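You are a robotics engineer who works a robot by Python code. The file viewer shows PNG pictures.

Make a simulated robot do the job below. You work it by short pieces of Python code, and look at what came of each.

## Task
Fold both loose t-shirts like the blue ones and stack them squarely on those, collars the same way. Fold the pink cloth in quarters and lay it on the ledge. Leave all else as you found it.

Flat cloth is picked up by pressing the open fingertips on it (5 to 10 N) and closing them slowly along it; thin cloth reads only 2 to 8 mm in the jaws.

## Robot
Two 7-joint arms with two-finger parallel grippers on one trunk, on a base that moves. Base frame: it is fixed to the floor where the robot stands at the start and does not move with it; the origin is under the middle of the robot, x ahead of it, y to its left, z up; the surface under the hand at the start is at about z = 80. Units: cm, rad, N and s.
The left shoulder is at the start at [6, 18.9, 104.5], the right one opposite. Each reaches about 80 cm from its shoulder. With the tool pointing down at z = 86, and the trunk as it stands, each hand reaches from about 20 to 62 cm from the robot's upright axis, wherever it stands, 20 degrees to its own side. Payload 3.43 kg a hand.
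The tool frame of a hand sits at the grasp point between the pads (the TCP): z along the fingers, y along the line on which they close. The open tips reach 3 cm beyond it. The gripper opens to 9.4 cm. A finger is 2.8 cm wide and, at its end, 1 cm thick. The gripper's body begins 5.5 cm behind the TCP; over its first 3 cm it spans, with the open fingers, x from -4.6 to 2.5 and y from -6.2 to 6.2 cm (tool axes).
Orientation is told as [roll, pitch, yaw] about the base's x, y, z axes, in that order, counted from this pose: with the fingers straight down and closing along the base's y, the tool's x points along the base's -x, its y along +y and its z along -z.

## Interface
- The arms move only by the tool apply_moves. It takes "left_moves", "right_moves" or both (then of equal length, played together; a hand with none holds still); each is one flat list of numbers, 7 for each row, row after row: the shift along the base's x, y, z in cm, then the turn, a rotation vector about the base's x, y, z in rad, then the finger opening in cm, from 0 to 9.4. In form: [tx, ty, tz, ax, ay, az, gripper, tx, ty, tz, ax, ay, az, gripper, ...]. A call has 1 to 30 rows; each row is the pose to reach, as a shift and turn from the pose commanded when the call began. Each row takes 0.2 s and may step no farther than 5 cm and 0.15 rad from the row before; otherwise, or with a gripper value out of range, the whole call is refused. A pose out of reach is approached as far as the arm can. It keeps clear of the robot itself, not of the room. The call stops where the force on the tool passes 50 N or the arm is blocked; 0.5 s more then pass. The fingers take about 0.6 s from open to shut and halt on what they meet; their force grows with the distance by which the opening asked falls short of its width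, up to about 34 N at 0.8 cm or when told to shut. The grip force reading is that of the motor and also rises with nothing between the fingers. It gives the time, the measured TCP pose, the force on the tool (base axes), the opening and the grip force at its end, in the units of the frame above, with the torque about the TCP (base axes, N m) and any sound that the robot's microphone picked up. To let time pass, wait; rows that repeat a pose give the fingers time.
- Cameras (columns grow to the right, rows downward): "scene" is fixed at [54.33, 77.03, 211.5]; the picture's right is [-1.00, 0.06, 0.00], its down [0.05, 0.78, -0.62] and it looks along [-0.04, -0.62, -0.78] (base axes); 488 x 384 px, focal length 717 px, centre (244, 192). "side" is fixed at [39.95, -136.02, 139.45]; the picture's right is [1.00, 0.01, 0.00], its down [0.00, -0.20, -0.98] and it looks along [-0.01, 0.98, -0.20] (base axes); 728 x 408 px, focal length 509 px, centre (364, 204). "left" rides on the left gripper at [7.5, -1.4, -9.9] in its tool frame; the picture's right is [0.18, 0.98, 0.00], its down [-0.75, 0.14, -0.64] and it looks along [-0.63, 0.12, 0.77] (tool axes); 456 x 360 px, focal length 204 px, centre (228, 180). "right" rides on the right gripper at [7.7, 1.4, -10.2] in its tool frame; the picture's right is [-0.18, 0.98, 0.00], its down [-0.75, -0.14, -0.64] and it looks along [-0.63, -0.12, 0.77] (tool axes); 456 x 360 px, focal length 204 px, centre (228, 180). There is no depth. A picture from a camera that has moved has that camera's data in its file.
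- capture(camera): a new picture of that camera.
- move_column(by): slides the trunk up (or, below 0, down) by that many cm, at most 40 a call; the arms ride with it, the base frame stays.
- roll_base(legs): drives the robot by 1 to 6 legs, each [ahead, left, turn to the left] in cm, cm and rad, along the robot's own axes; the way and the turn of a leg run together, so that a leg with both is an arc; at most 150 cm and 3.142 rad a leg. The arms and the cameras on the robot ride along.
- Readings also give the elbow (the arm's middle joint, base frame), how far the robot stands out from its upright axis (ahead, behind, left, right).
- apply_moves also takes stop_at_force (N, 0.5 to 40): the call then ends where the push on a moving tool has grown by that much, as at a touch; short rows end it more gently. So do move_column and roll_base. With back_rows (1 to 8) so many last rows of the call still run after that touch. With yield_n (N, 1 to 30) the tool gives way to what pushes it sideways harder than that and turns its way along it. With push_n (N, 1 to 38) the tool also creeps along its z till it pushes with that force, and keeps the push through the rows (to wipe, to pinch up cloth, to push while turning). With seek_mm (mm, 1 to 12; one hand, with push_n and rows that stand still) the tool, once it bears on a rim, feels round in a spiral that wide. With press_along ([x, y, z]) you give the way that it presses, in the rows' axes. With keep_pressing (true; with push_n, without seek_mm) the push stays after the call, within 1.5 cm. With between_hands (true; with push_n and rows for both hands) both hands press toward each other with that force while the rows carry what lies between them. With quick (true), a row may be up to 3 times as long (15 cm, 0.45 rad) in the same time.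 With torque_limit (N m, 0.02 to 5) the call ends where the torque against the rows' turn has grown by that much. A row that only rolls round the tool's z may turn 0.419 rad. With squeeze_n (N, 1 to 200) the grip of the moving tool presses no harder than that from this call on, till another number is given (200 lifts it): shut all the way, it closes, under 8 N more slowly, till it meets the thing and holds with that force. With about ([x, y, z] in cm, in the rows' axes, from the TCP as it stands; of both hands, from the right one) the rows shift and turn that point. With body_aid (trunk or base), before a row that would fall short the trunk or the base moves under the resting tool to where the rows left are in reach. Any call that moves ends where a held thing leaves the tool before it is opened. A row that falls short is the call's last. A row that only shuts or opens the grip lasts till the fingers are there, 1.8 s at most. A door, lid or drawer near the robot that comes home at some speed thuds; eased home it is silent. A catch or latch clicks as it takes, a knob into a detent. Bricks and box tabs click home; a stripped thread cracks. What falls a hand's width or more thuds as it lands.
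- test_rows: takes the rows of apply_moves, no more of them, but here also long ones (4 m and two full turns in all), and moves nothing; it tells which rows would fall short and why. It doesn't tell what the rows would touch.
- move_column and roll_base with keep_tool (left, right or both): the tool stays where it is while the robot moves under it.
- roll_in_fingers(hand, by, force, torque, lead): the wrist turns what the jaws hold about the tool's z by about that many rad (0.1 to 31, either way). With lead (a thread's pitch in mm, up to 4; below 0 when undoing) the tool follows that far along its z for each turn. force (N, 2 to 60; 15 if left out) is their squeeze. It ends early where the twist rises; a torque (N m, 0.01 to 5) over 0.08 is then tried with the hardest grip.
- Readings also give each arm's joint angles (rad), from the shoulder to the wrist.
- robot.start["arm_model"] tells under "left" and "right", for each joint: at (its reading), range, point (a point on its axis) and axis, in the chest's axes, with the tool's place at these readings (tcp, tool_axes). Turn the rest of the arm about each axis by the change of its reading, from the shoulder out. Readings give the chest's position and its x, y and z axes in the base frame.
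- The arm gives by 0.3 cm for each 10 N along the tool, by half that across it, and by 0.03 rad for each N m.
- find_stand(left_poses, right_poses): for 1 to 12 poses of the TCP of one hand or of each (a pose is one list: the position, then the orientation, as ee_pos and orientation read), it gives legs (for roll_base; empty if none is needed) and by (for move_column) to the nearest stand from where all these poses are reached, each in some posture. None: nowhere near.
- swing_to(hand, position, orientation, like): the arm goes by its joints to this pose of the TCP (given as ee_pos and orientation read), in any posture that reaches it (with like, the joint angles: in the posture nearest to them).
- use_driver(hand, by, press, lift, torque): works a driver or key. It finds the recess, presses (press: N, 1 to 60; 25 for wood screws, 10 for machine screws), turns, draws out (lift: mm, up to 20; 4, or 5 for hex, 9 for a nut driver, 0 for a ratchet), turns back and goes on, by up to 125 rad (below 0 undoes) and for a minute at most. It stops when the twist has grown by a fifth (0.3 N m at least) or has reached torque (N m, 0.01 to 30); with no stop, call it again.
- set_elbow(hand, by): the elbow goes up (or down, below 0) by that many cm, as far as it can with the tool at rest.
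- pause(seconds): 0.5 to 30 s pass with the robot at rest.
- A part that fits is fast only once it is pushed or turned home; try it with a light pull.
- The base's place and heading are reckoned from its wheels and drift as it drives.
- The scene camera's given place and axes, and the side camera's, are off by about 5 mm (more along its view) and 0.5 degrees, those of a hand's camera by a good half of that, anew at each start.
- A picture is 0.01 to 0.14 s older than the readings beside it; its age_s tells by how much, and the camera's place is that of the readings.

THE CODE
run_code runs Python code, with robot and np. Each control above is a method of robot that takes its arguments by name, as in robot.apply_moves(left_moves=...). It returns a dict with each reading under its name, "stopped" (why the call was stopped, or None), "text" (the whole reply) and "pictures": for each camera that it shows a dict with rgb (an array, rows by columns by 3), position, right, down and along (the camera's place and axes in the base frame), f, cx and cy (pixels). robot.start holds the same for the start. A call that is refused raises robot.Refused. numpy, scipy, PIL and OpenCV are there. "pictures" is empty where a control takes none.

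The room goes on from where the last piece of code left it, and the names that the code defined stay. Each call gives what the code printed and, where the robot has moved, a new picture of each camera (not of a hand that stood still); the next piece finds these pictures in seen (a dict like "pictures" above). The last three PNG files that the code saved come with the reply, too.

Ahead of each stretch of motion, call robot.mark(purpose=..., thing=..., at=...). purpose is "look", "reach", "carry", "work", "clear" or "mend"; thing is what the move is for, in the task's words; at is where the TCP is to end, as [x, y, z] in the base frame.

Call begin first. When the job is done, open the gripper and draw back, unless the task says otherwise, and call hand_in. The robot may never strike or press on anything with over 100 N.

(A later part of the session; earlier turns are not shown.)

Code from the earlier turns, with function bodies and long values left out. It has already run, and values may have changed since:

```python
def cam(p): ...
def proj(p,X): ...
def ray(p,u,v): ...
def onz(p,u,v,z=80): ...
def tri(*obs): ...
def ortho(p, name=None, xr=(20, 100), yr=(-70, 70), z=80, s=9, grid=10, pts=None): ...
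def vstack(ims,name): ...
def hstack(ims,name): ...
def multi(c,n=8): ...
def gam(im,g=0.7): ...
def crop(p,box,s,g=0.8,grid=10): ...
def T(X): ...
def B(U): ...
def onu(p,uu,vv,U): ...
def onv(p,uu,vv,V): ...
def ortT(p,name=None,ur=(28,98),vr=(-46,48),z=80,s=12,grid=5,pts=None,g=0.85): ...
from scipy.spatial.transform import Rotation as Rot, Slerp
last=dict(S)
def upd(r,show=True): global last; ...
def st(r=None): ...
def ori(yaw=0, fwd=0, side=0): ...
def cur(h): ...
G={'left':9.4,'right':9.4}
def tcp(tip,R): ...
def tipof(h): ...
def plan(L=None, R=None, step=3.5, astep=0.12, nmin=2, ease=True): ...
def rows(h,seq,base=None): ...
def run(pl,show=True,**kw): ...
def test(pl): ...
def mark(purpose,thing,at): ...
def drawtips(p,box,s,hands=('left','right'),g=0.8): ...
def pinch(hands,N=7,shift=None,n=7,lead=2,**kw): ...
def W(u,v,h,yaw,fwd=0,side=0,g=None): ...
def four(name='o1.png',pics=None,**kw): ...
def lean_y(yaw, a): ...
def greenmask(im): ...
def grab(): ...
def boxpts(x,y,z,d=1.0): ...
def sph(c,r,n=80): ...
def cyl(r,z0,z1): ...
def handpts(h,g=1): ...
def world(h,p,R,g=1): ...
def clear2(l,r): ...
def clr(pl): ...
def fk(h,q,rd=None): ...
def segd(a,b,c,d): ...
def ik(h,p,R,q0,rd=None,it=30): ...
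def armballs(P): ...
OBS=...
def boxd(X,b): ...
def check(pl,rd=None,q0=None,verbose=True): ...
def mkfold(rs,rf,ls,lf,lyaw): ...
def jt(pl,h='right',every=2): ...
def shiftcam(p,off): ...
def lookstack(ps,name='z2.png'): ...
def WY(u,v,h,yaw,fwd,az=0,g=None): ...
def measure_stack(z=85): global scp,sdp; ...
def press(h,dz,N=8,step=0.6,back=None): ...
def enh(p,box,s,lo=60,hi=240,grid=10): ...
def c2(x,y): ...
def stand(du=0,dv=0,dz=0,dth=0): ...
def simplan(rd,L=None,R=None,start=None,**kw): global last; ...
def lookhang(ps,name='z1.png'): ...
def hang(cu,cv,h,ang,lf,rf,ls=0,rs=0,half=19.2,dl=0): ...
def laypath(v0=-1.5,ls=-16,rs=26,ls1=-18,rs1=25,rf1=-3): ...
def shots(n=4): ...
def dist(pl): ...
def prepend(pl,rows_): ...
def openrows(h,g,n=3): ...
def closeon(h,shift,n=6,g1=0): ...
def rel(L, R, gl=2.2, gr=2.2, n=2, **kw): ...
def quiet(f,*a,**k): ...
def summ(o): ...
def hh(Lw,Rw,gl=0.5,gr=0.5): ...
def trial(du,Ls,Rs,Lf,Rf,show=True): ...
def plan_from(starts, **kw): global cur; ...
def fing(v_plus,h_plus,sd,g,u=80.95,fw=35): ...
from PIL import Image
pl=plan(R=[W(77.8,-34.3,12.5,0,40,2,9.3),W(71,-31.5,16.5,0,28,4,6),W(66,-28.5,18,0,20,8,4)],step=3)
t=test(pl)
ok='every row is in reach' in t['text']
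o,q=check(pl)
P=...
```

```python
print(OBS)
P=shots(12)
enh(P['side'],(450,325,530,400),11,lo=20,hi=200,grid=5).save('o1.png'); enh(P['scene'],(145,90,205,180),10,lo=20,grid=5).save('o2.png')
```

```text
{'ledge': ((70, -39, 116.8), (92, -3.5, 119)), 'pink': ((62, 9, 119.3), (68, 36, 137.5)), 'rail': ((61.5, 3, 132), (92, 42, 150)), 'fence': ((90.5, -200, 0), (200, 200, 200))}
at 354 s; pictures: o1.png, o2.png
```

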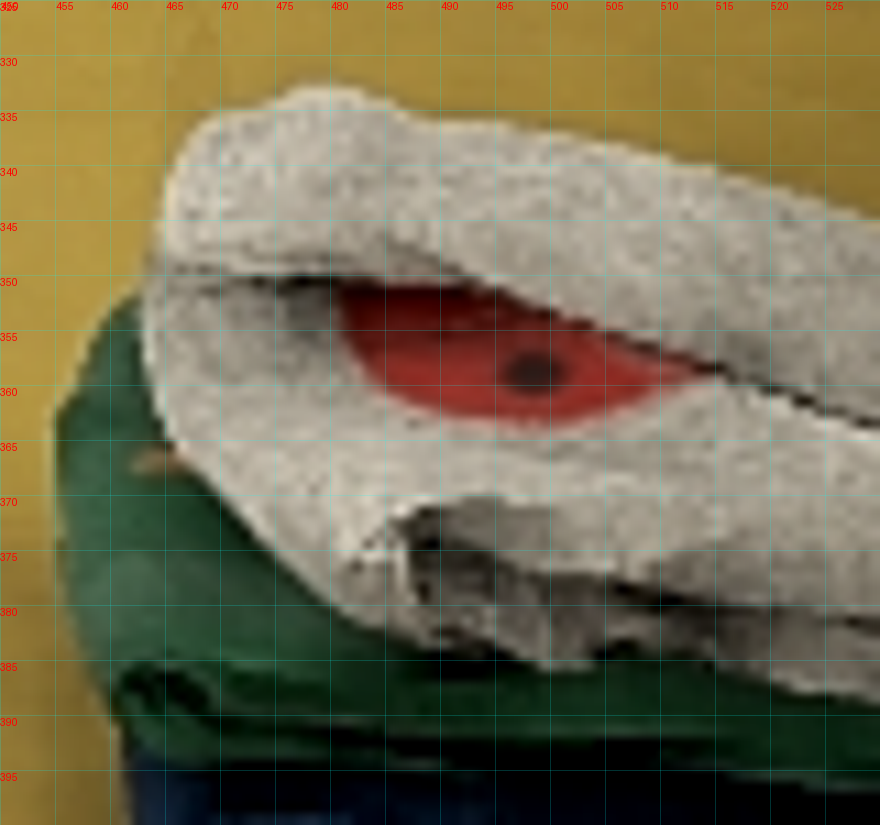

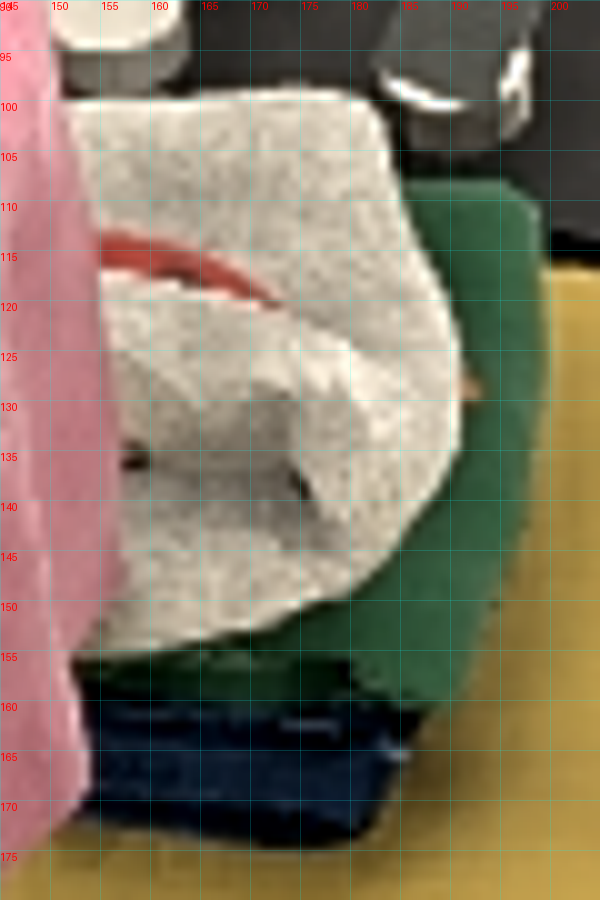

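```python
S,Sd,Rc=P['scene'],P['side'],P['right']
def TT(name,*o):
    X,e=tri(*o); print(name,T(X).round(1),e); return T(X)
TT('-v corner',(S,181,101),(Sd,486,372.5),(Rc,167,118))
TT('spot',(Sd,498.5,359),(Rc,225.5,125.5))
TT('orange tip',(S,193,129),(Sd,462,367),(Rc,210,61))
TT('+v kink',(S,173,129),(Sd,479,333),(Rc,274,95))
TT('+v kink b',(S,174,135),(Rc,274,95))
TT('+v corner',(S,181,146),(Rc,292,64))
TT('+v corner top',(S,179,141),(Sd,468,336),(Rc,290,65))
TT('valley front',(S,188,128),(Sd,464,349),(Rc,244,62))
TT('green -v corner',(S,198,110),(Sd,461,386),(Rc,150,73))
TT('green +v corner',(S,189,160),(Rc,282,24))
TT('blue +v corner',(S,186,163),(Rc,280,28))
```

```text
-v corner [ 70.3 -34.4  89.2] [0.26, 0.64, 0.67]
spot [ 73.2 -27.9  89. ] [0.19, 0.19]
orange tip [ 66.2 -28.1  86.6] [0.12, 0.16, 0.18]
+v kink [ 69.1 -22.7  91.5] [0.48, 0.35, 0.78]
+v kink b [ 69.2 -22.3  90.3] [0.06, 0.06]
+v corner [ 67.1 -20.2  89.1] [0.12, 0.12]
+v corner top [ 67.2 -20.7  89.8] [0.62, 0.05, 0.59]
valley front [ 66.3 -25.3  89.2] [0.63, 0.27, 0.8]
green -v corner [ 66.1 -34.6  86.3] [0.33, 0.24, 0.43]
green +v corner [ 65.4 -19.9  84.8] [0.16, 0.16]
blue +v corner [ 66.2 -19.7  83.8] [0.13, 0.13]
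at 354 s; pictures: none, as the robot has not moved
```

```python
print([np.round(j['range'],2).tolist() for j in robot.start['arm_model']['right']['joints']] if 'joints' in robot.start['arm_model']['right'] else robot.start['arm_model']['right'].keys())
print(np.round(last['left_joint angles'],2),np.round(last['right_joint angles'],2))
def WP(u,v,h,yaw,fwd,side,g=None,az=0):
    # side lean first (about u), then pure pitch about v
    R=Rot.from_euler('z',np.radians(az))*Rot.from_euler('y',-np.radians(fwd))*Rot.from_euler('x',np.radians(side))*Rot.from_euler('z',np.radians(yaw))
    return (tcp([u,v,80.1+h],R),R,g)
def seqs(sl,sr,f1=80):
    L=[WP(52,8,20,-65,15,-15,4.5),WP(62,-15,17,-90,22,sl,4.5),WP(68,-21.7,7.8,-90,25,sl,4.5),WP(70,-21.3,15,-90,45,sl,.5),WP(75,-21,21,-90,65,sl,.5),WP(82,-21,24.5,-90,f1,sl,.5),WP(75,-21,21,-90,65,sl,.5),WP(68,-21,9,-90,40,sl,.5)]
    R=[WP(64,-36,18,45,20,10,4.5),WP(66,-34,15,90,22,sr,4.5),WP(70.5,-33,7.8,90,25,sr,4.5),WP(70.5,-33.4,15,90,45,sr,.5),WP(75,-33.6,21,90,65,sr,.5),WP(82,-33.6,24.5,90,f1,sr,.5),WP(75,-33.6,21,90,65,sr,.5),WP(68,-33.6,9,90,40,sr,.5)]
    return L,R
for du,dv,dz in [(0,0,0),(0,-6,0),(0,-10,0),(0,-13,0),(0,-10,-4)]:
    rd=stand(du,dv,dz)
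    for sl,sr in [(-22,5),(-28,0)]:
        L,R=seqs(sl,sr); print(du,dv,dz,sl,sr); o,q=simplan(rd,L,R); print('   ',np.round(q['left'],2),np.round(q['right'],2))
```

```text
dict_keys(['at', 'range', 'point', 'axis', 'slides', 'tcp', 'tool_axes'])
[ 0.71 -0.01  0.52  1.94  0.38  0.71 -1.67] [ 0.49  0.58 -0.17  1.78 -2.72 -0.74  2.37]
0 0 0 -22 5
{'arm-arm': (9.0, 21), 'hand-hand': (6.4, 21), 'ikerr': (0.0, 24), 'lowest': (6.2, 21), 'chest': (12.8, 3), 'ledge': (4.8, 29), 'pink': (8.9, 11), 'rail': (12.3, 14), 'fence': (7.8, 29)} of 37
    [-0.85  0.78  0.49  0.96 -0.92  0.25 -0.04] [ 0.64  0.65  0.11  1.82 -1.58 -0.47 -0.52]
0 0 0 -28 0
{'arm-arm': (8.7, 21), 'hand-hand': (6.5, 21), 'ikerr': (0.0, 15), 'lowest': (6.1, 21), 'chest': (12.8, 3), 'ledge': (4.8, 29), 'pink': (8.9, 11), 'rail': (12.3, 16), 'fence': (7.7, 29)} of 37
    [-0.81  0.72  0.56  0.98 -1.05  0.1   0.07] [ 0.59  0.54  0.28  1.78 -1.4  -0.37 -0.66]
0 -6 0 -22 5
{'arm-arm': (9.0, 19), 'hand-hand': (6.4, 19), 'ikerr': (0.0, 13), 'lowest': (6.1, 19), 'chest': (13.2, 1), 'ledge': (4.7, 27), 'pink': (8.8, 9), 'rail': (12.3, 12), 'fence': (7.9, 27)} of 35
    [-0.77  0.51  0.81  0.97 -1.08  0.16  0.06] [ 0.51  0.48  0.33  1.84 -1.33 -0.41 -0.67]
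0 -6 0 -28 0
{'arm-arm': (8.7, 19), 'hand-hand': (6.5, 19), 'ikerr': (0.0, 21), 'lowest': (6.0, 19), 'chest': (13.2, 1), 'ledge': (4.8, 27), 'pink': (8.8, 9), 'rail': (12.3, 14), 'fence': (7.7, 27)} of 35
    [-0.72  0.68  0.4   1.37  0.15 -0.13 -1.19] [ 0.46  0.25  0.71  1.63 -1.27 -0.3  -0.67]
0 -10 0 -22 5
{'arm-arm': (9.0, 18), 'hand-hand': (6.4, 18), 'ikerr': (0.0, 13), 'lowest': (6.1, 18), 'chest': (13.4, 1), 'ledge': (4.7, 26), 'pink': (8.8, 8), 'rail': (12.2, 11), 'fence': (7.9, 26)} of 34
    [-0.7   0.38  0.92  1.05 -1.38  0.1   0.33] [ 0.41  0.32  0.56  1.77 -1.21 -0.36 -0.71]
0 -10 0 -28 0
{'arm-arm': (8.6, 18), 'hand-hand': (6.5, 18), 'ikerr': (0.0, 18), 'lowest': (6.0, 18), 'chest': (13.4, 1), 'ledge': (4.7, 26), 'pink': (8.8, 8), 'rail': (12.4, 13), 'fence': (7.7, 26)} of 34
    [-0.65  0.27  1.19  0.83  0.92  0.04 -2.01] [ 0.35  0.01  1.07  1.43 -1.4  -0.22 -0.45]
0 -13 0 -22 5
{'arm-arm': (9.0, 18), 'hand-hand': (6.4, 18), 'ikerr': (0.0, 13), 'lowest': (6.3, 18), 'chest': (13.7, 1), 'ledge': (4.8, 26), 'pink': (8.9, 8), 'rail': (12.2, 11), 'fence': (7.8, 26)} of 34
    [-0.64  0.7   0.16  1.71  0.27 -0.21 -1.36] [ 0.33  0.17  0.79  1.66 -1.19 -0.31 -0.66]
0 -13 0 -28 0
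{'arm-arm': (8.7, 18), 'hand-hand': (6.5, 18), 'ikerr': (0.2, 14), 'lowest': (6.2, 18), 'chest': (13.7, 1), 'ledge': (4.8, 26), 'pink': (8.8, 8), 'rail': (12.4, 11), 'fence': (7.7, 26)} of 34
    [-0.59  0.11  1.52  0.57  0.58  0.14 -1.7 ] [ 0.27 -0.01  1.07  1.48 -1.17 -0.18 -0.61]
0 -10 -4 -22 5
{'arm-arm': (9.0, 19), 'hand-hand': (6.4, 19), 'ikerr': (0.0, 14), 'lowest': (6.3, 19), 'chest': (13.9, 1), 'ledge': (4.8, 27), 'pink': (8.9, 9), 'rail': (12.2, 12), 'fence': (7.8, 27)} of 35
    [-0.7   0.36  0.76  1.18 -0.99  0.11 -0.07] [ 0.41  0.37  0.27  1.94 -1.38 -0.34 -0.53]
0 -10 -4 -28 0
{'arm-arm': (8.7, 19), 'hand-hand': (6.5, 19), 'ikerr': (0.4, 15), 'lowest': (6.2, 19), 'chest': (13.9, 1), 'ledge': (4.8, 27), 'pink': (8.9, 9), 'rail': (12.4, 12), 'fence': (7.7, 27)} of 35
    [-0.65  0.24  1.01  1.01  0.58  0.06 -1.67] [ 0.35  0.33  0.32  1.95 -1.1  -0.25 -0.76]
at 354 s; pictures: none, as the robot has not moved
```

```python
print(np.round(robot.start['arm_model']['right']['range'],2).tolist())
for sl,sr in [(-22,5),(-18,3),(-26,0)]:
    L,R=seqs(sl,sr); pl=plan(L=L,R=R,step=4.8,astep=0.2); print(len(pl['left']))
    t=test(pl); 
    o,q=check(pl)
    if sl==-22: jt(pl,'left',2); jt(pl,'right',2)
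```

```text
[[-2.25, 2.25], [-0.31, 2.71], [-0.45, 1.66], [0.03, 2.57], [-2.86, 2.86], [-2.01, 0.96], [-3.0, 3.0]]
26
26 rows: every row is in reach
{'arm-arm': (9.0, 15), 'hand-hand': (6.4, 15), 'ikerr': (0.0, 18), 'lowest': (6.2, 15), 'chest': (12.8, 2), 'ledge': (4.7, 20), 'pink': (9.1, 8), 'rail': (12.3, 10), 'fence': (7.9, 20)} of 26
0 [ 0.66 -0.06  0.52  1.99  0.39  0.7  -1.66] 0.0 [ 28.  32. 135.]
2 [ 0.38 -0.23  0.49  2.12  0.42  0.69 -1.52] 0.0 [ 24.  27. 137.]
4 [ 0.02 -0.28  0.44  2.15  0.39  0.64 -1.28] 0.0 [ 22.  26. 137.]
6 [-0.32 -0.2   0.41  2.07  0.3   0.57 -1.02] 0.0 [ 24.  25. 137.]
8 [-0.56 -0.03  0.39  1.9   0.19  0.49 -0.86] 0.0 [ 27.  21. 136.]
10 [-0.7   0.21  0.36  1.65  0.1   0.46 -0.82] 0.0 [ 32.  16. 134.]
12 [-0.77  0.5   0.3   1.34  0.07  0.47 -0.92] 0.0 [ 36.  11. 129.]
14 [-0.79  0.84  0.23  1.04 -0.    0.47 -0.86] 0.0 [ 40.   7. 122.]
16 [-0.83  0.84  0.31  0.98 -0.54  0.32 -0.43] 0.0 [ 39.   6. 121.]
18 [-0.84  0.62  0.76  0.64 -1.4   0.36  0.22] 0.0 [ 37.   7. 119.]
20 [-0.76  0.92  0.69  0.22 -1.73  0.37  0.31] 0.0 [ 41.   6. 112.]
22 [-0.84  0.61  0.81  0.57 -1.45  0.37  0.25] 0.0 [ 37.   7. 118.]
24 [-0.86  0.7   0.59  0.89 -1.04  0.28  0.04] 0.0 [ 38.   6. 120.]
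25 [-0.85  0.77  0.49  0.96 -0.91  0.25 -0.05] 0.0 [ 38.   5. 119.]
0 [ 0.51  0.59 -0.17  1.77 -2.71 -0.75  2.29] 0.0 [ 37. -21. 133.]
2 [ 0.59  0.62 -0.17  1.73 -2.69 -0.8   2.  ] 0.0 [ 36. -22. 132.]
4 [ 0.64  0.65 -0.18  1.68 -2.69 -0.85  1.74] 0.0 [ 36. -24. 132.]
6 [ 0.67  0.68 -0.19  1.64 -2.69 -0.89  1.49] 0.0 [ 37. -25. 131.]
8 [ 0.66  0.67 -0.18  1.65 -2.7  -0.87  1.23] 0.0 [ 37. -24. 131.]
10 [ 0.63  0.66 -0.17  1.69 -2.7  -0.79  0.97] 0.0 [ 37. -24. 131.]
12 [ 0.59  0.67 -0.14  1.72 -2.68 -0.68  0.66] 0.0 [ 38. -23. 131.]
14 [ 0.54  0.78 -0.11  1.67 -2.58 -0.55  0.56] 0.0 [ 41. -24. 128.]
16 [ 0.59  0.69 -0.01  1.77 -1.92 -0.45 -0.11] 0.0 [ 39. -24. 129.]
18 [ 0.63  0.55  0.13  1.79 -1.24 -0.66 -0.77] 0.0 [ 37. -24. 130.]
20 [ 0.56  0.7   0.14  1.56 -0.92 -0.83 -0.97] 0.0 [ 41. -25. 127.]
22 [ 0.63  0.55  0.15  1.78 -1.19 -0.69 -0.82] 0.0 [ 38. -24. 130.]
24 [ 0.64  0.61  0.12  1.83 -1.51 -0.51 -0.59] 0.0 [ 38. -25. 129.]
25 [ 0.64  0.65  0.11  1.82 -1.58 -0.47 -0.52] 0.0 [ 39. -26. 128.]
26
26 rows: every row is in reach
{'arm-arm': (7.8, 15), 'hand-hand': (5.3, 15), 'ikerr': (0.0, 2), 'lowest': (6.2, 15), 'chest': (12.8, 2), 'ledge': (4.7, 20), 'pink': (9.1, 8), 'rail': (12.2, 10), 'fence': (8.0, 20)} of 26
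26
26 rows: every row is in reach
{'arm-arm': (8.3, 15), 'hand-hand': (6.1, 15), 'ikerr': (0.0, 24), 'lowest': (6.1, 15), 'chest': (12.8, 2), 'ledge': (4.8, 20), 'pink': (9.0, 8), 'rail': (12.3, 11), 'fence': (7.7, 20)} of 26
at 354 s; pictures: scene, side
```

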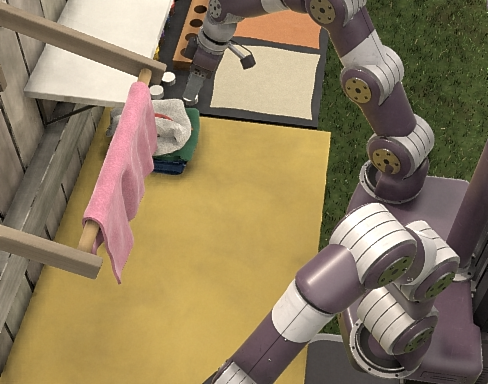

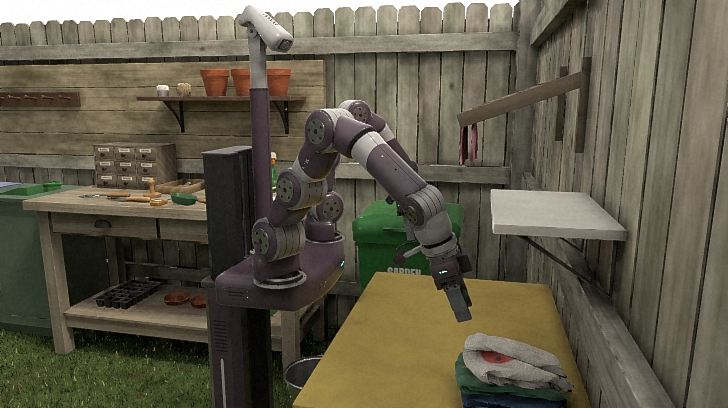

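```python
L=[WP(54,8,20,-65,15,-15,4.5),WP(62.5,-16,17,-88,23,-21,4.5),WP(65.8,-20.2,12.6,-90,25,-22,4.5)]
R=[WP(66,-32,18,45,20,8,4.5),WP(67,-33.5,15.5,85,24,5,4.5),WP(68.6,-33.3,12.6,95,25,5,4.5)]
pl=plan(L=L,R=R,step=4.2,astep=0.13); t=test(pl); o,q=check(pl)
if 'every row is in reach' in t['text']:
    mark('mend','grey t-shirt',pl['right'][-1][0]); r=run(pl)
    P=shots(8)
    enh(P['side'],(430,290,600,408),5,lo=20).save('o1.png')
    Image.fromarray(P['left']['rgb'].astype(np.uint8)).resize((912,720),Image.LANCZOS).save('o2.png')
    Image.fromarray(P['right']['rgb'].astype(np.uint8)).resize((912,720),Image.LANCZOS).save('o3.png')
```

```text
18 rows: every row is in reach
{'arm-arm': (10.6, 17), 'hand-hand': (8.2, 17), 'ikerr': (0.0, 11), 'lowest': (10.9, 17), 'chest': (13.4, 1), 'ledge': (5.4, 9), 'pink': (7.3, 9), 'rail': (11.5, 11), 'fence': (18.8, 17)} of 18
t 358.8 stopped: None
  l T [ 64.62 -19.04  95.21] dir [ 0.39 -0.38 -0.84] y [0.91 0.   0.42] F [-0.57 -0.22 -0.8 ] gap 4.49 0.1 elb [ 39.06   6.77 123.49]
  r T [ 67.34 -33.67  95.34] dir [ 0.42  0.08 -0.9 ] y [-0.9  -0.08 -0.42] F [0.09 0.53 0.1 ] gap 4.6 0.0 elb [ 39.46 -23.49 129.58]
at 359 s; pictures: scene, right, left, side, o1.png, o2.png, o3.png
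```

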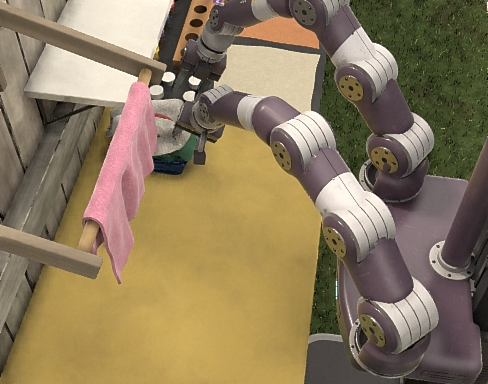

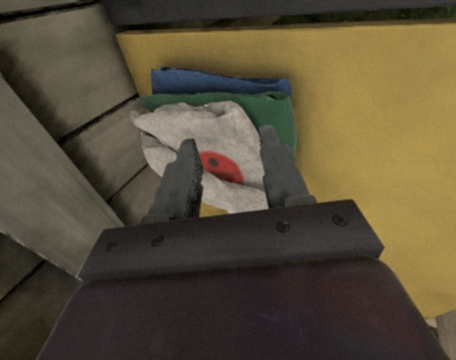

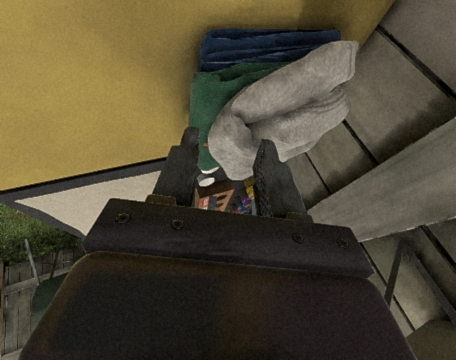

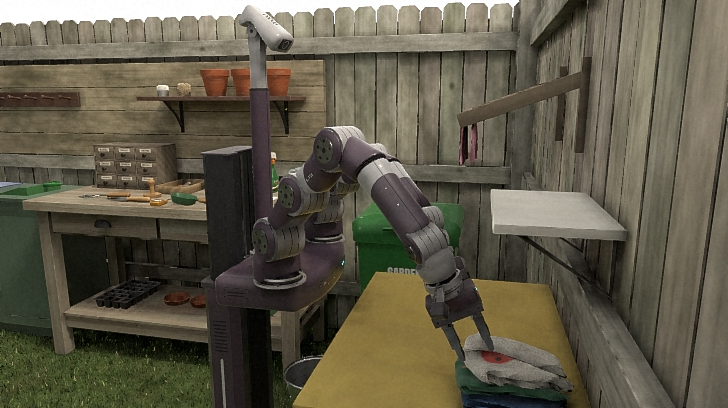

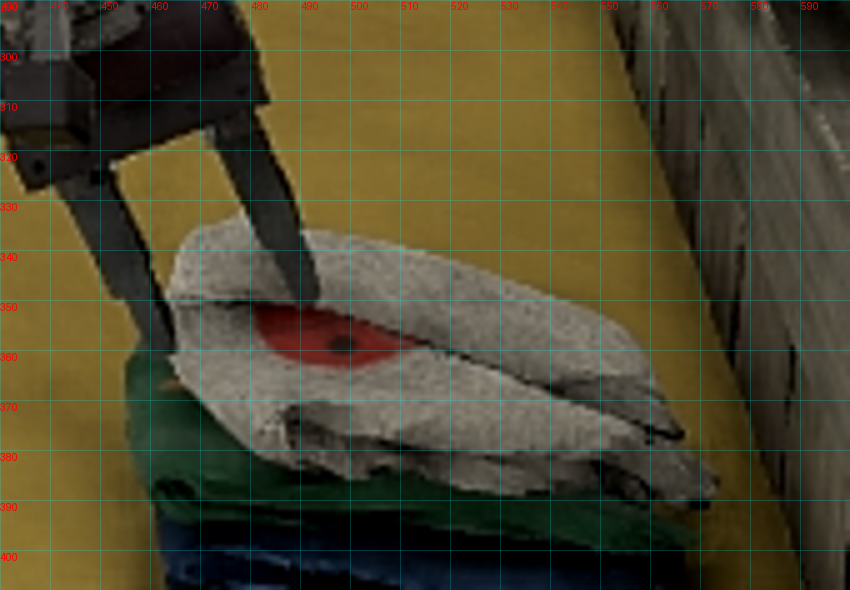

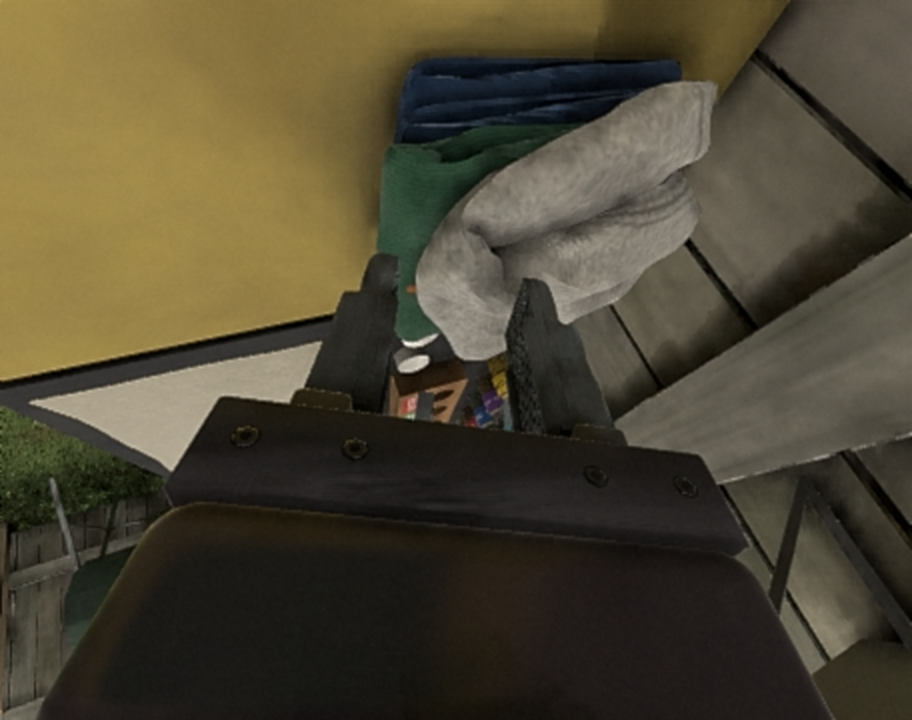

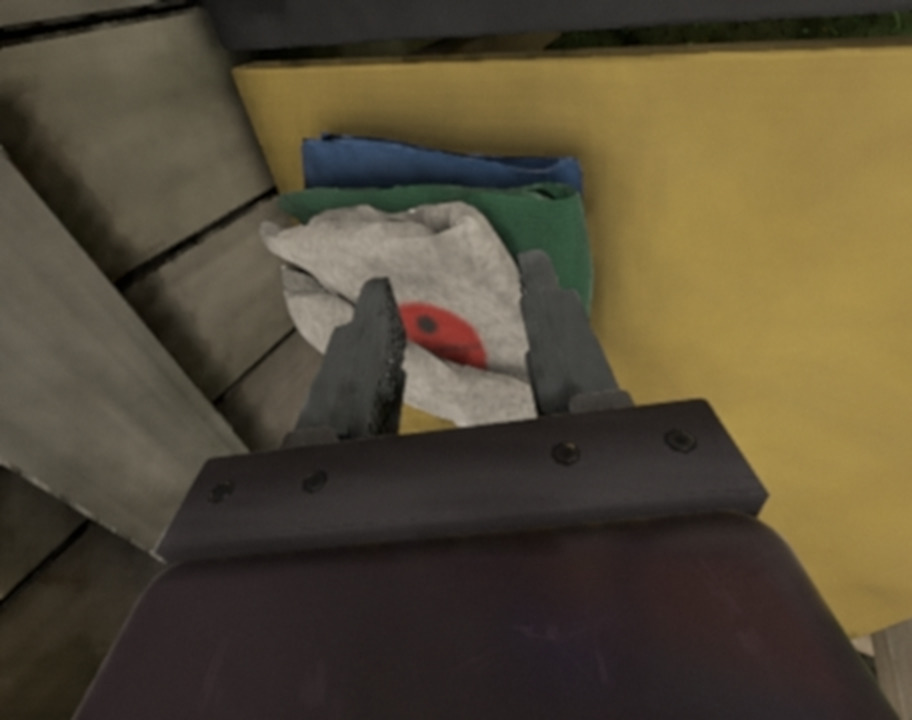

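```python
Lc,Rc2=P['left'],P['right']
enh(Lc,(185,30,365,190),5,lo=10,hi=170).save('o1.png'); enh(Rc2,(190,80,310,200),7,lo=20,hi=200).save('o2.png')
TT('orange',(Lc,205,145),(Rc,210,61),(S,193,129))
TT('inner corner',(Lc,246,124),(S,175,138))
TT('inner corner',(Lc,246,124),(Rc,283,82))
TT('+v corner',(Lc,233,104),(Rc,292,64),(S,179,146))
TT('green +v corner',(Lc,194,73),(Rc,283,24),(S,189,160))
TT('lower half +v hem corner',(Lc,356,42),(S,107,134))
TT('-v corner',(Rc2,232,103),(Rc,167,118),(Sd,487,372))
TT('spot',(Rc2,213.5,162),(Rc,225.5,125.5),(Sd,498.5,359))
TT('green -v corner',(Rc2,290,97),(Rc,150,73),(Sd,461,386))
```

```text
orange [ 66.2 -28.1  86.7] [0.37, 0.27, 0.18]
inner corner [ 69.  -21.9  89.7] [0.09, 0.09]
inner corner [ 68.5 -21.2  90. ] [0.3, 0.3]
+v corner [ 67.6 -20.1  88.9] [0.17, 0.36, 0.28]
green +v corner [ 65.5 -19.8  84.9] [0.12, 0.22, 0.1]
lower half +v hem corner [ 85.2 -20.8  85.6] [2.89, 2.89]
-v corner [ 70.3 -34.4  88.8] [0.61, 0.51, 1.01]
spot [ 73.1 -27.9  88.9] [0.24, 0.1, 0.3]
green -v corner [ 66.  -34.5  86. ] [0.32, 0.1, 0.4]
at 359 s; pictures: o1.png, o2.png
```

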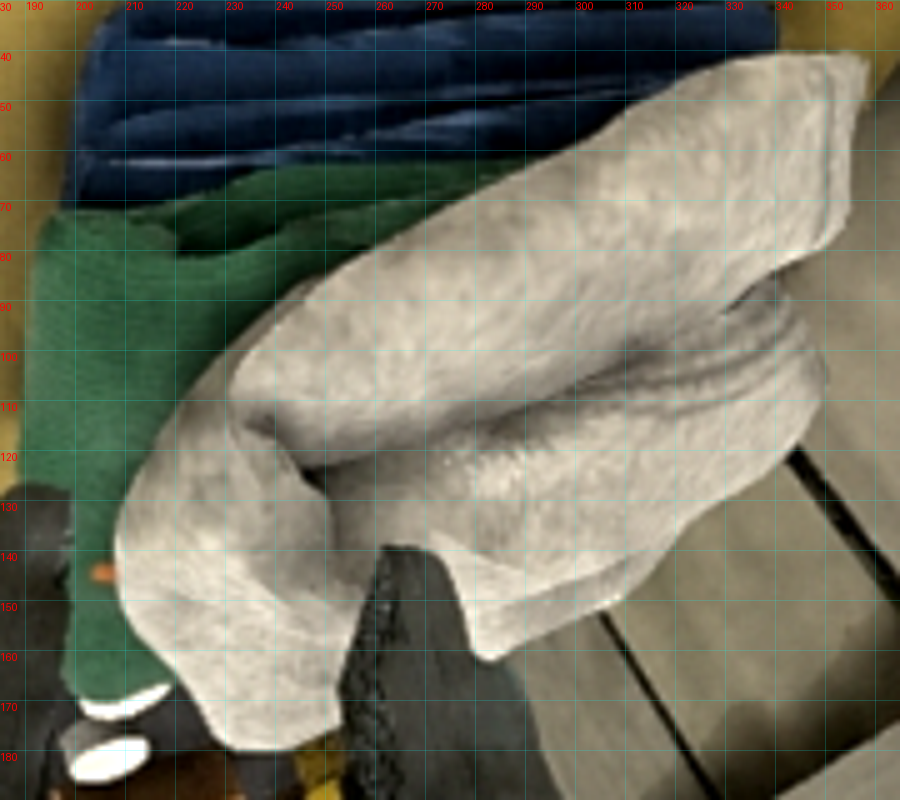

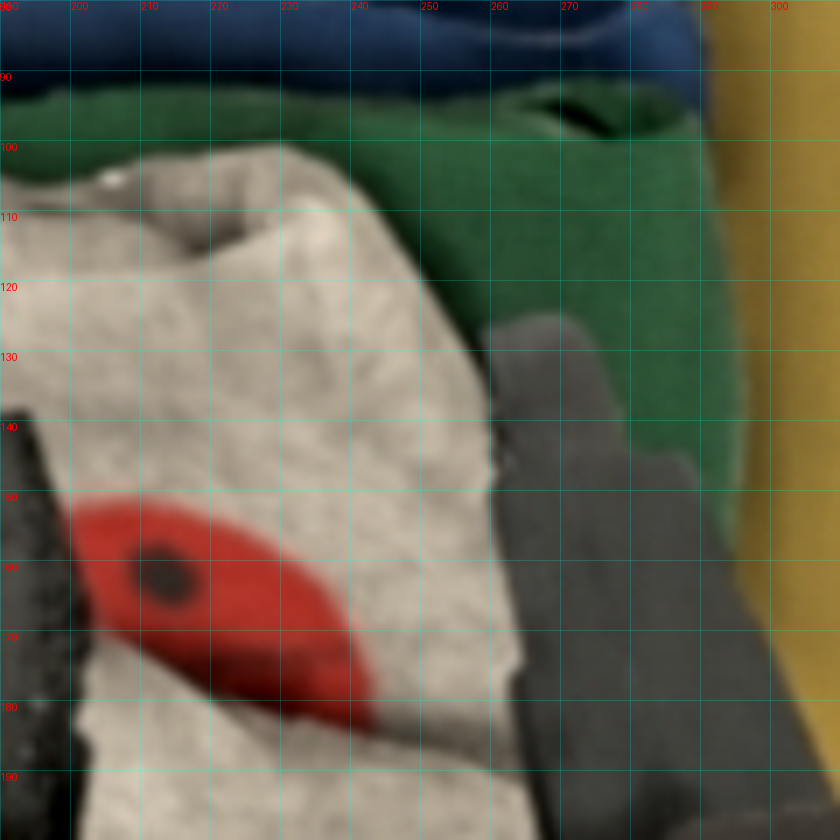

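```python
gL=WP(68.3,-22.0,8.0,-102,37,-20,4.5); gR=WP(71.0,-32.9,7.9,104,27,5,4.5)
for nm,h,w in (('L','left',gL),('R','right',gR)):
    y=w[1].apply([0,1,0]); z=w[1].apply([0,0,-1]); c=w[0]+3*z
    print(nm,(c+2.25*y).round(1),(c-2.25*y).round(1),y.round(2),z.round(2))
L=[WP(66.6,-21.1,10.4,-98,33,-21,4.5),gL]; R=[WP(69.5,-33.2,10.3,101,26,5,4.5),gR]
pl=plan(L=L,R=R,step=1.2,astep=0.06); t=test(pl); o,q=check(pl)
if 'every row is in reach' in t['text'] and min(o['hand-hand'])>3:
    mark('mend','grey t-shirt',pl['right'][-1][0]); r=run(pl,stop_at_force=5)
    P=shots(8)
    enh(P['side'],(430,290,600,408),5,lo=20).save('o1.png')
    enh(P['left'],(150,20,400,230),4,lo=10,hi=170).save('o2.png'); enh(P['right'],(100,20,350,230),4,lo=20,hi=200).save('o3.png')
```

```text
L [ 70.  -22.4  89.6] [ 66.6 -21.6  86.6] [ 0.74 -0.2   0.65] [ 0.57 -0.34 -0.75]
R [ 69.1 -33.4  87. ] [ 72.9 -32.4  89. ] [-0.85 -0.24 -0.46] [ 0.45  0.09 -0.89]
8 rows: every row is in reach
{'arm-arm': (8.3, 7), 'hand-hand': (5.9, 7), 'ikerr': (0.0, 6), 'lowest': (5.8, 7), 'chest': (22.1, 7), 'ledge': (7.1, 0), 'pink': (14.0, 0), 'rail': (14.9, 0), 'fence': (16.4, 7)} of 8
t 362.1 stopped: None
  l T [ 66.66 -21.04  90.32] dir [ 0.57 -0.34 -0.75] y [ 0.74 -0.19  0.65] F [-0.43 -0.4  -0.9 ] gap 4.49 0.0 elb [ 39.31   4.09 119.31]
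  r T [ 69.67 -33.1   90.71] dir [ 0.45  0.1  -0.89] y [-0.85 -0.24 -0.46] F [-0.13  0.59  0.  ] gap 4.49 0.0 elb [ 42.1  -24.36 126.61]
at 366 s; pictures: scene, right, left, side, o1.png, o2.png, o3.png
```

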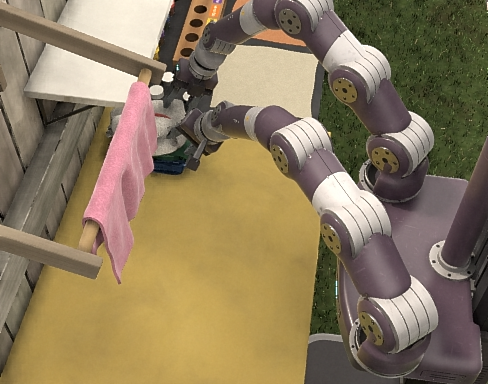

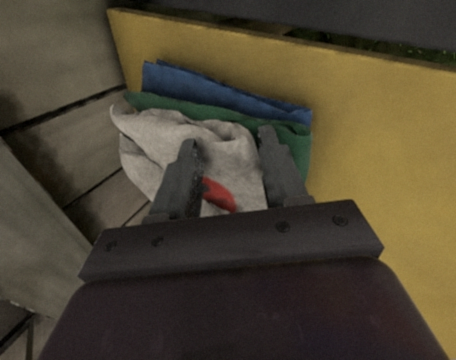

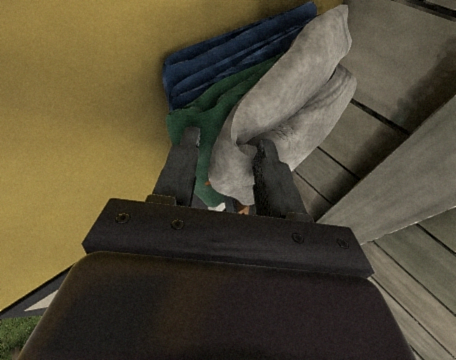

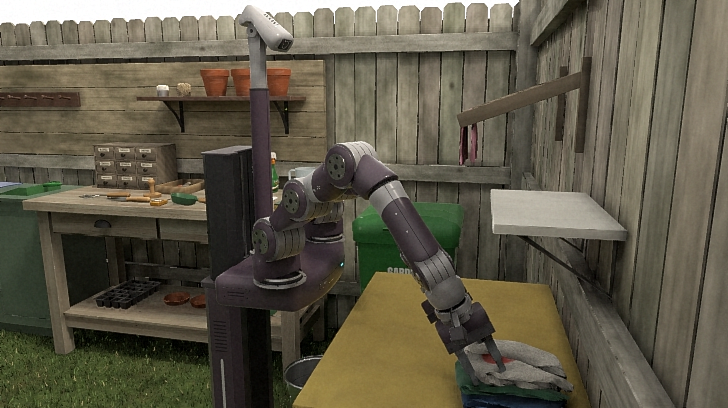

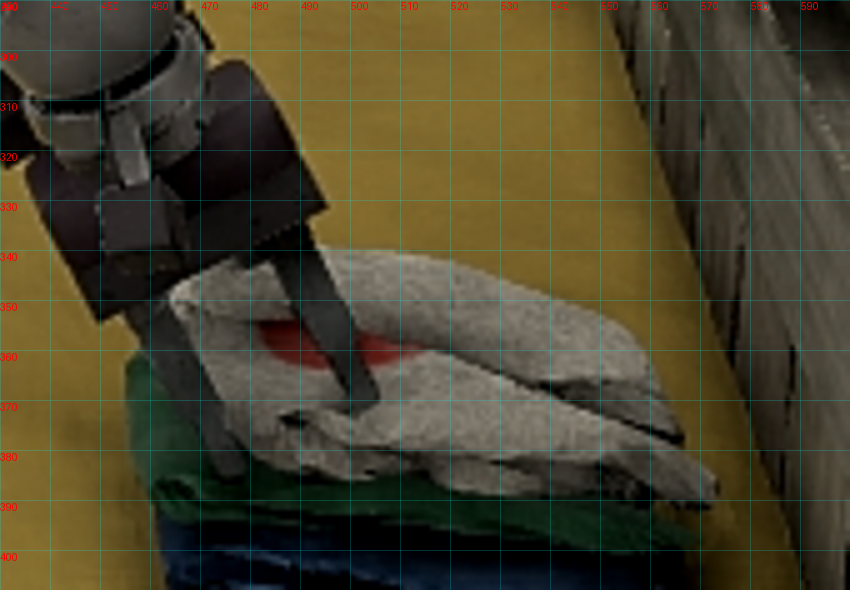

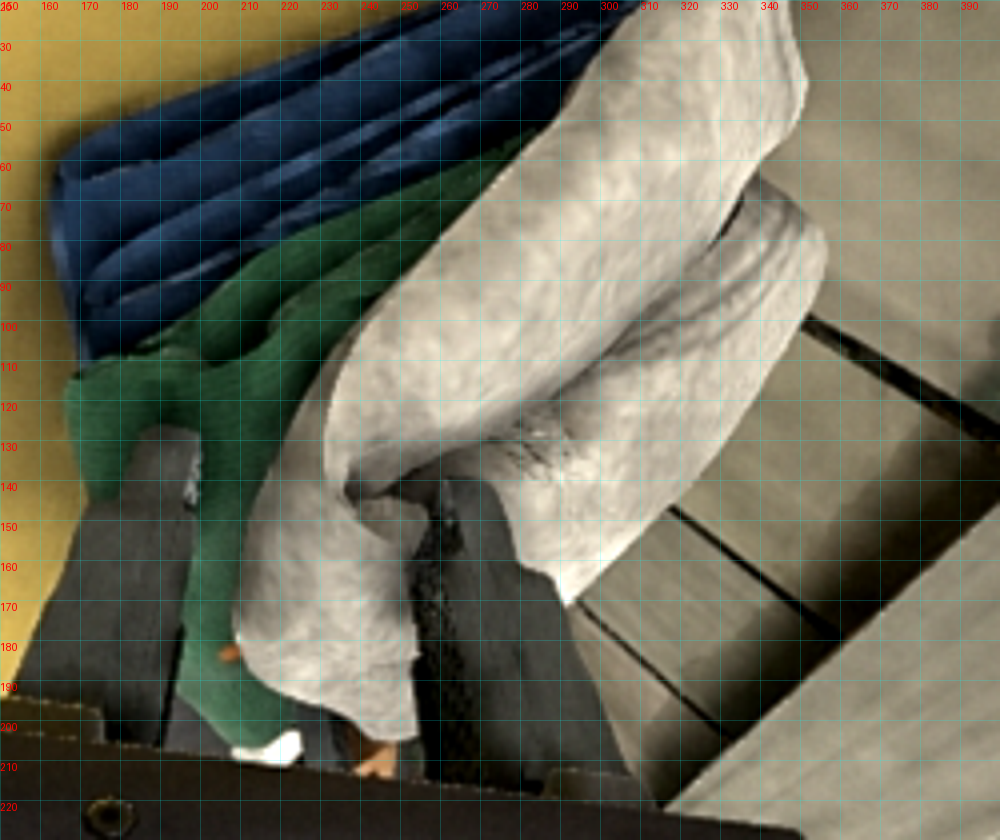

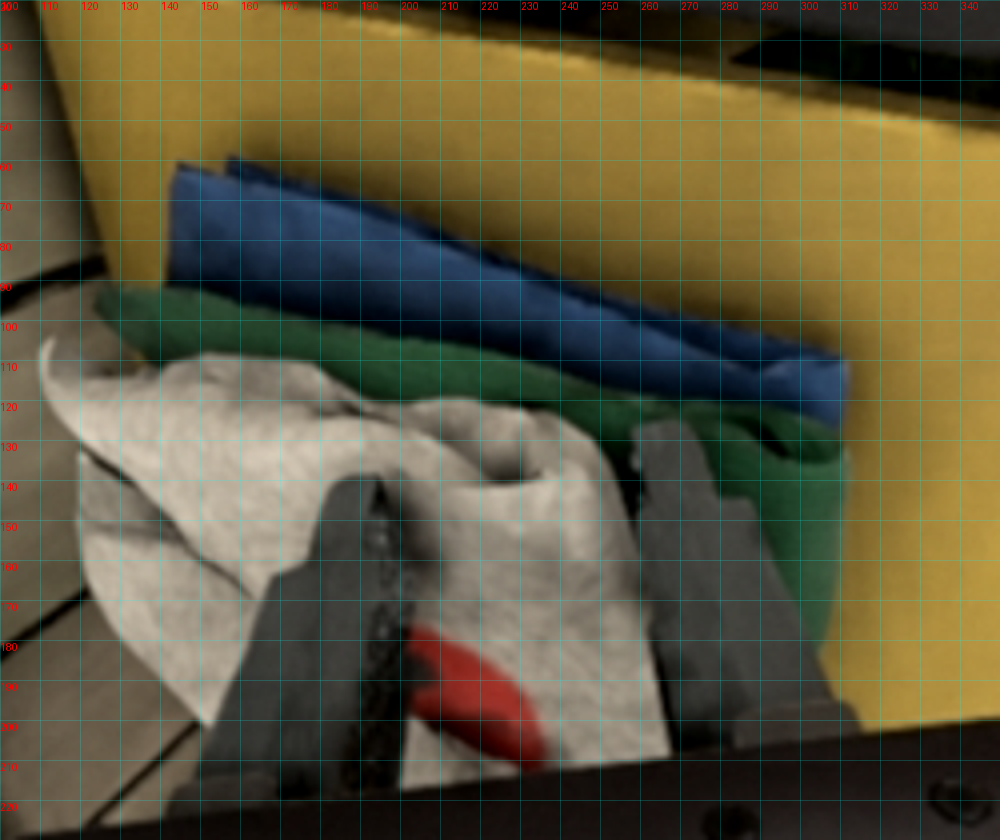

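```python
def close2(sh,n=6):
    mv={}
    for h,s in sh.items():
        g0=G[h]; s=B(s); o=[]
        for i in range(1,n+1): o+=[*(s*i/n),0,0,0,g0*(1-i/n)]
        o+=[*s,0,0,0,0]; G[h]=0; mv[h+'_moves']=[float(x) for x in o]
    return upd(robot.apply_moves(**mv))
mark('mend','grey t-shirt',cur('right')[0])
r=close2({'left':[0.6,-0.2,0.1],'right':[0.55,0.1,-0.15]})
P=shots(8)
enh(P['side'],(430,290,600,408),5,lo=20).save('o1.png')
enh(P['left'],(150,20,400,230),4,lo=10,hi=170).save('o2.png'); enh(P['right'],(100,20,350,230),4,lo=20,hi=200).save('o3.png')
```

```text
t 368.4 stopped: None
  l T [ 67.15 -21.09  90.41] dir [ 0.56 -0.34 -0.75] y [ 0.74 -0.19  0.64] F [-0.32 -0.89 -0.7 ] gap 0.82 6.3 elb [ 39.53   4.03 119.  ]
  r T [ 70.22 -33.04  90.58] dir [ 0.45  0.09 -0.89] y [-0.85 -0.25 -0.46] F [-0.13  0.59  0.2 ] gap 0.78 11.2 elb [ 42.39 -24.31 126.18]
at 369 s; pictures: scene, right, left, side, o1.png, o2.png, o3.png
```

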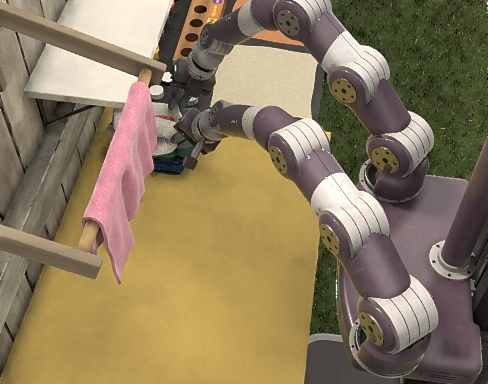

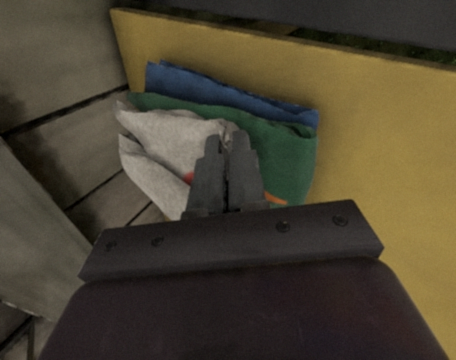

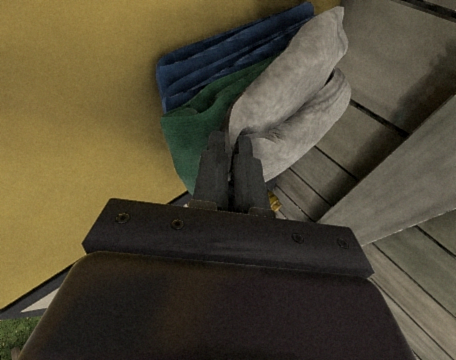

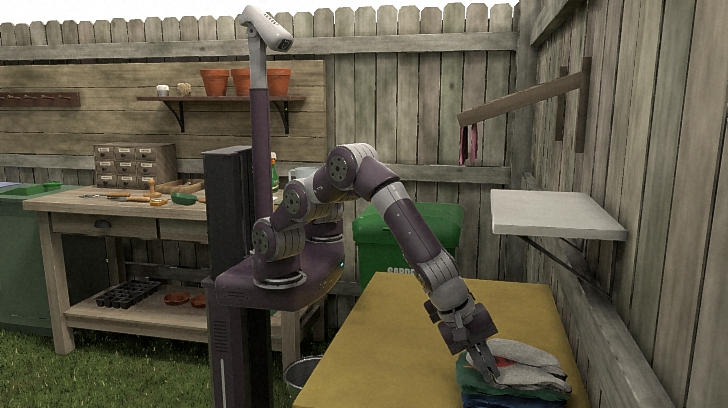

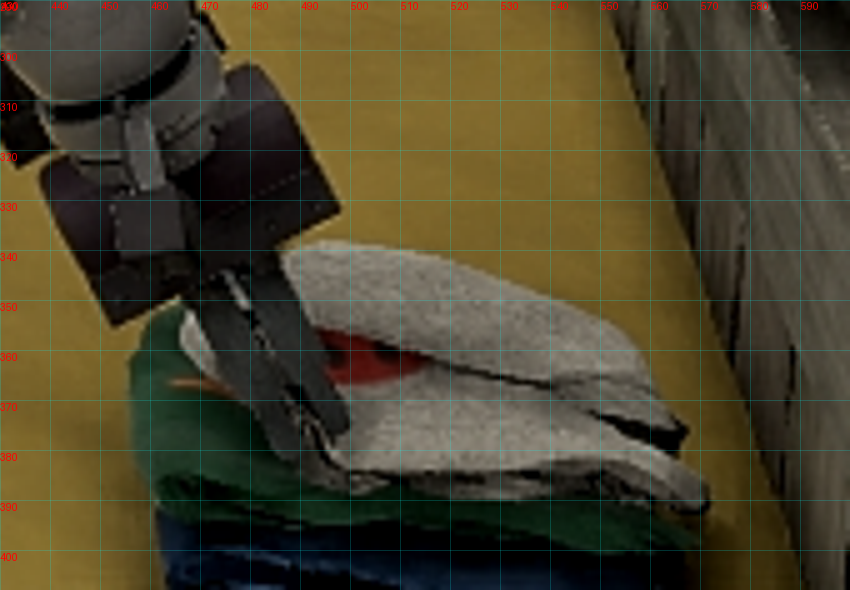

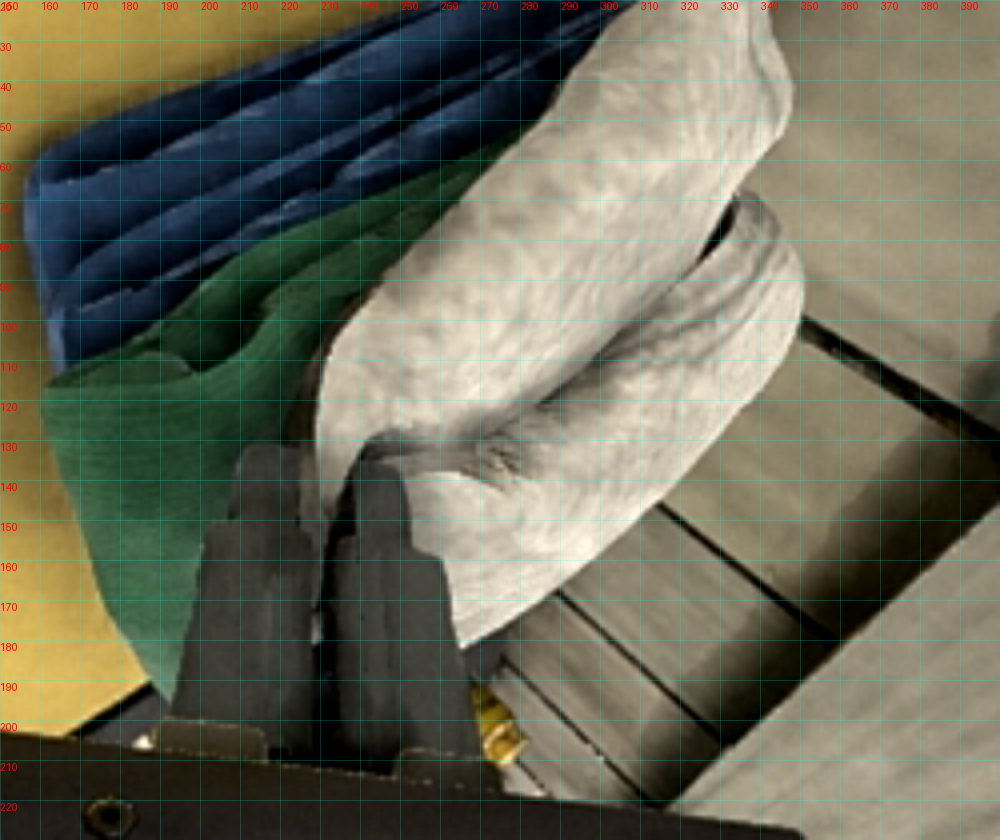

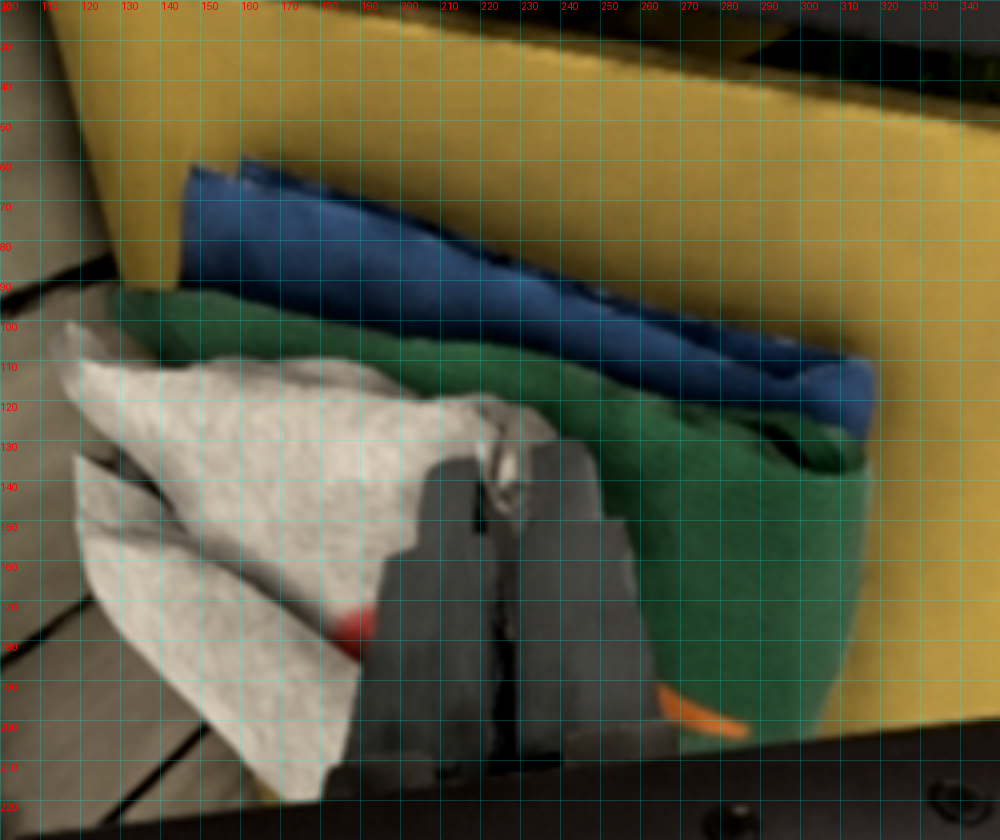

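```python
print(tipof('left'),tipof('right'))
def up(sl,f):
    L=[WP(69.8,-21.7,11.5,-97,42,-18,0),WP(72.6,-21.4,16.5,-92,54,-15,0),WP(76.5,-21.3,20.8,-90,(54+f)/2+3,sl,0),WP(80,-21.3,24,-90,f,sl,0)]
    R=[WP(71.3,-33.1,11.5,99,37,4,0),WP(73.2,-33.3,16.5,93,52,2,0),WP(76.8,-33.4,20.8,90,(54+f)/2+3,0,0),WP(80.2,-33.4,24,90,f,0,0)]
    return L,R
for sl,f in [(-12,72),(-15,72),(-15,78)]:
    L,R=up(sl,f); pl=plan(L=L,R=R,step=1.6,astep=0.07); t=test(pl); o,q=check(pl); print(np.round(q['left'],2),np.round(q['right'],2))
```

```text
[ 68.85 -22.11  88.15] [ 71.58 -32.75  87.92]
15 rows: every row is in reach
{'arm-arm': (6.6, 12), 'hand-hand': (4.5, 11), 'ikerr': (0.0, 13), 'lowest': (7.7, 0), 'chest': (22.6, 0), 'ledge': (3.9, 14), 'pink': (15.6, 14), 'rail': (17.8, 14), 'fence': (9.8, 14)} of 15
[-0.84  1.04  0.2   0.65 -1.5   0.59  0.2 ] [ 0.52  0.49  0.37  1.52 -0.9  -0.65 -0.96]
15 rows: every row is in reach
{'arm-arm': (7.3, 11), 'hand-hand': (5.0, 14), 'ikerr': (0.0, 13), 'lowest': (7.7, 0), 'chest': (22.6, 0), 'ledge': (3.9, 14), 'pink': (15.0, 14), 'rail': (17.2, 14), 'fence': (9.8, 14)} of 15
[-0.83  0.97  0.27  0.68 -1.58  0.52  0.27] [ 0.52  0.49  0.37  1.52 -0.9  -0.65 -0.96]
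15 rows: every row is in reach
{'arm-arm': (7.3, 11), 'hand-hand': (5.0, 14), 'ikerr': (0.0, 14), 'lowest': (7.8, 0), 'chest': (22.6, 0), 'ledge': (5.3, 14), 'pink': (15.5, 14), 'rail': (18.0, 2), 'fence': (9.9, 14)} of 15
[-0.83  0.95  0.4   0.62 -1.82  0.57  0.47] [ 0.53  0.49  0.43  1.51 -0.77 -0.79 -1.09]
at 369 s; pictures: scene, side
```

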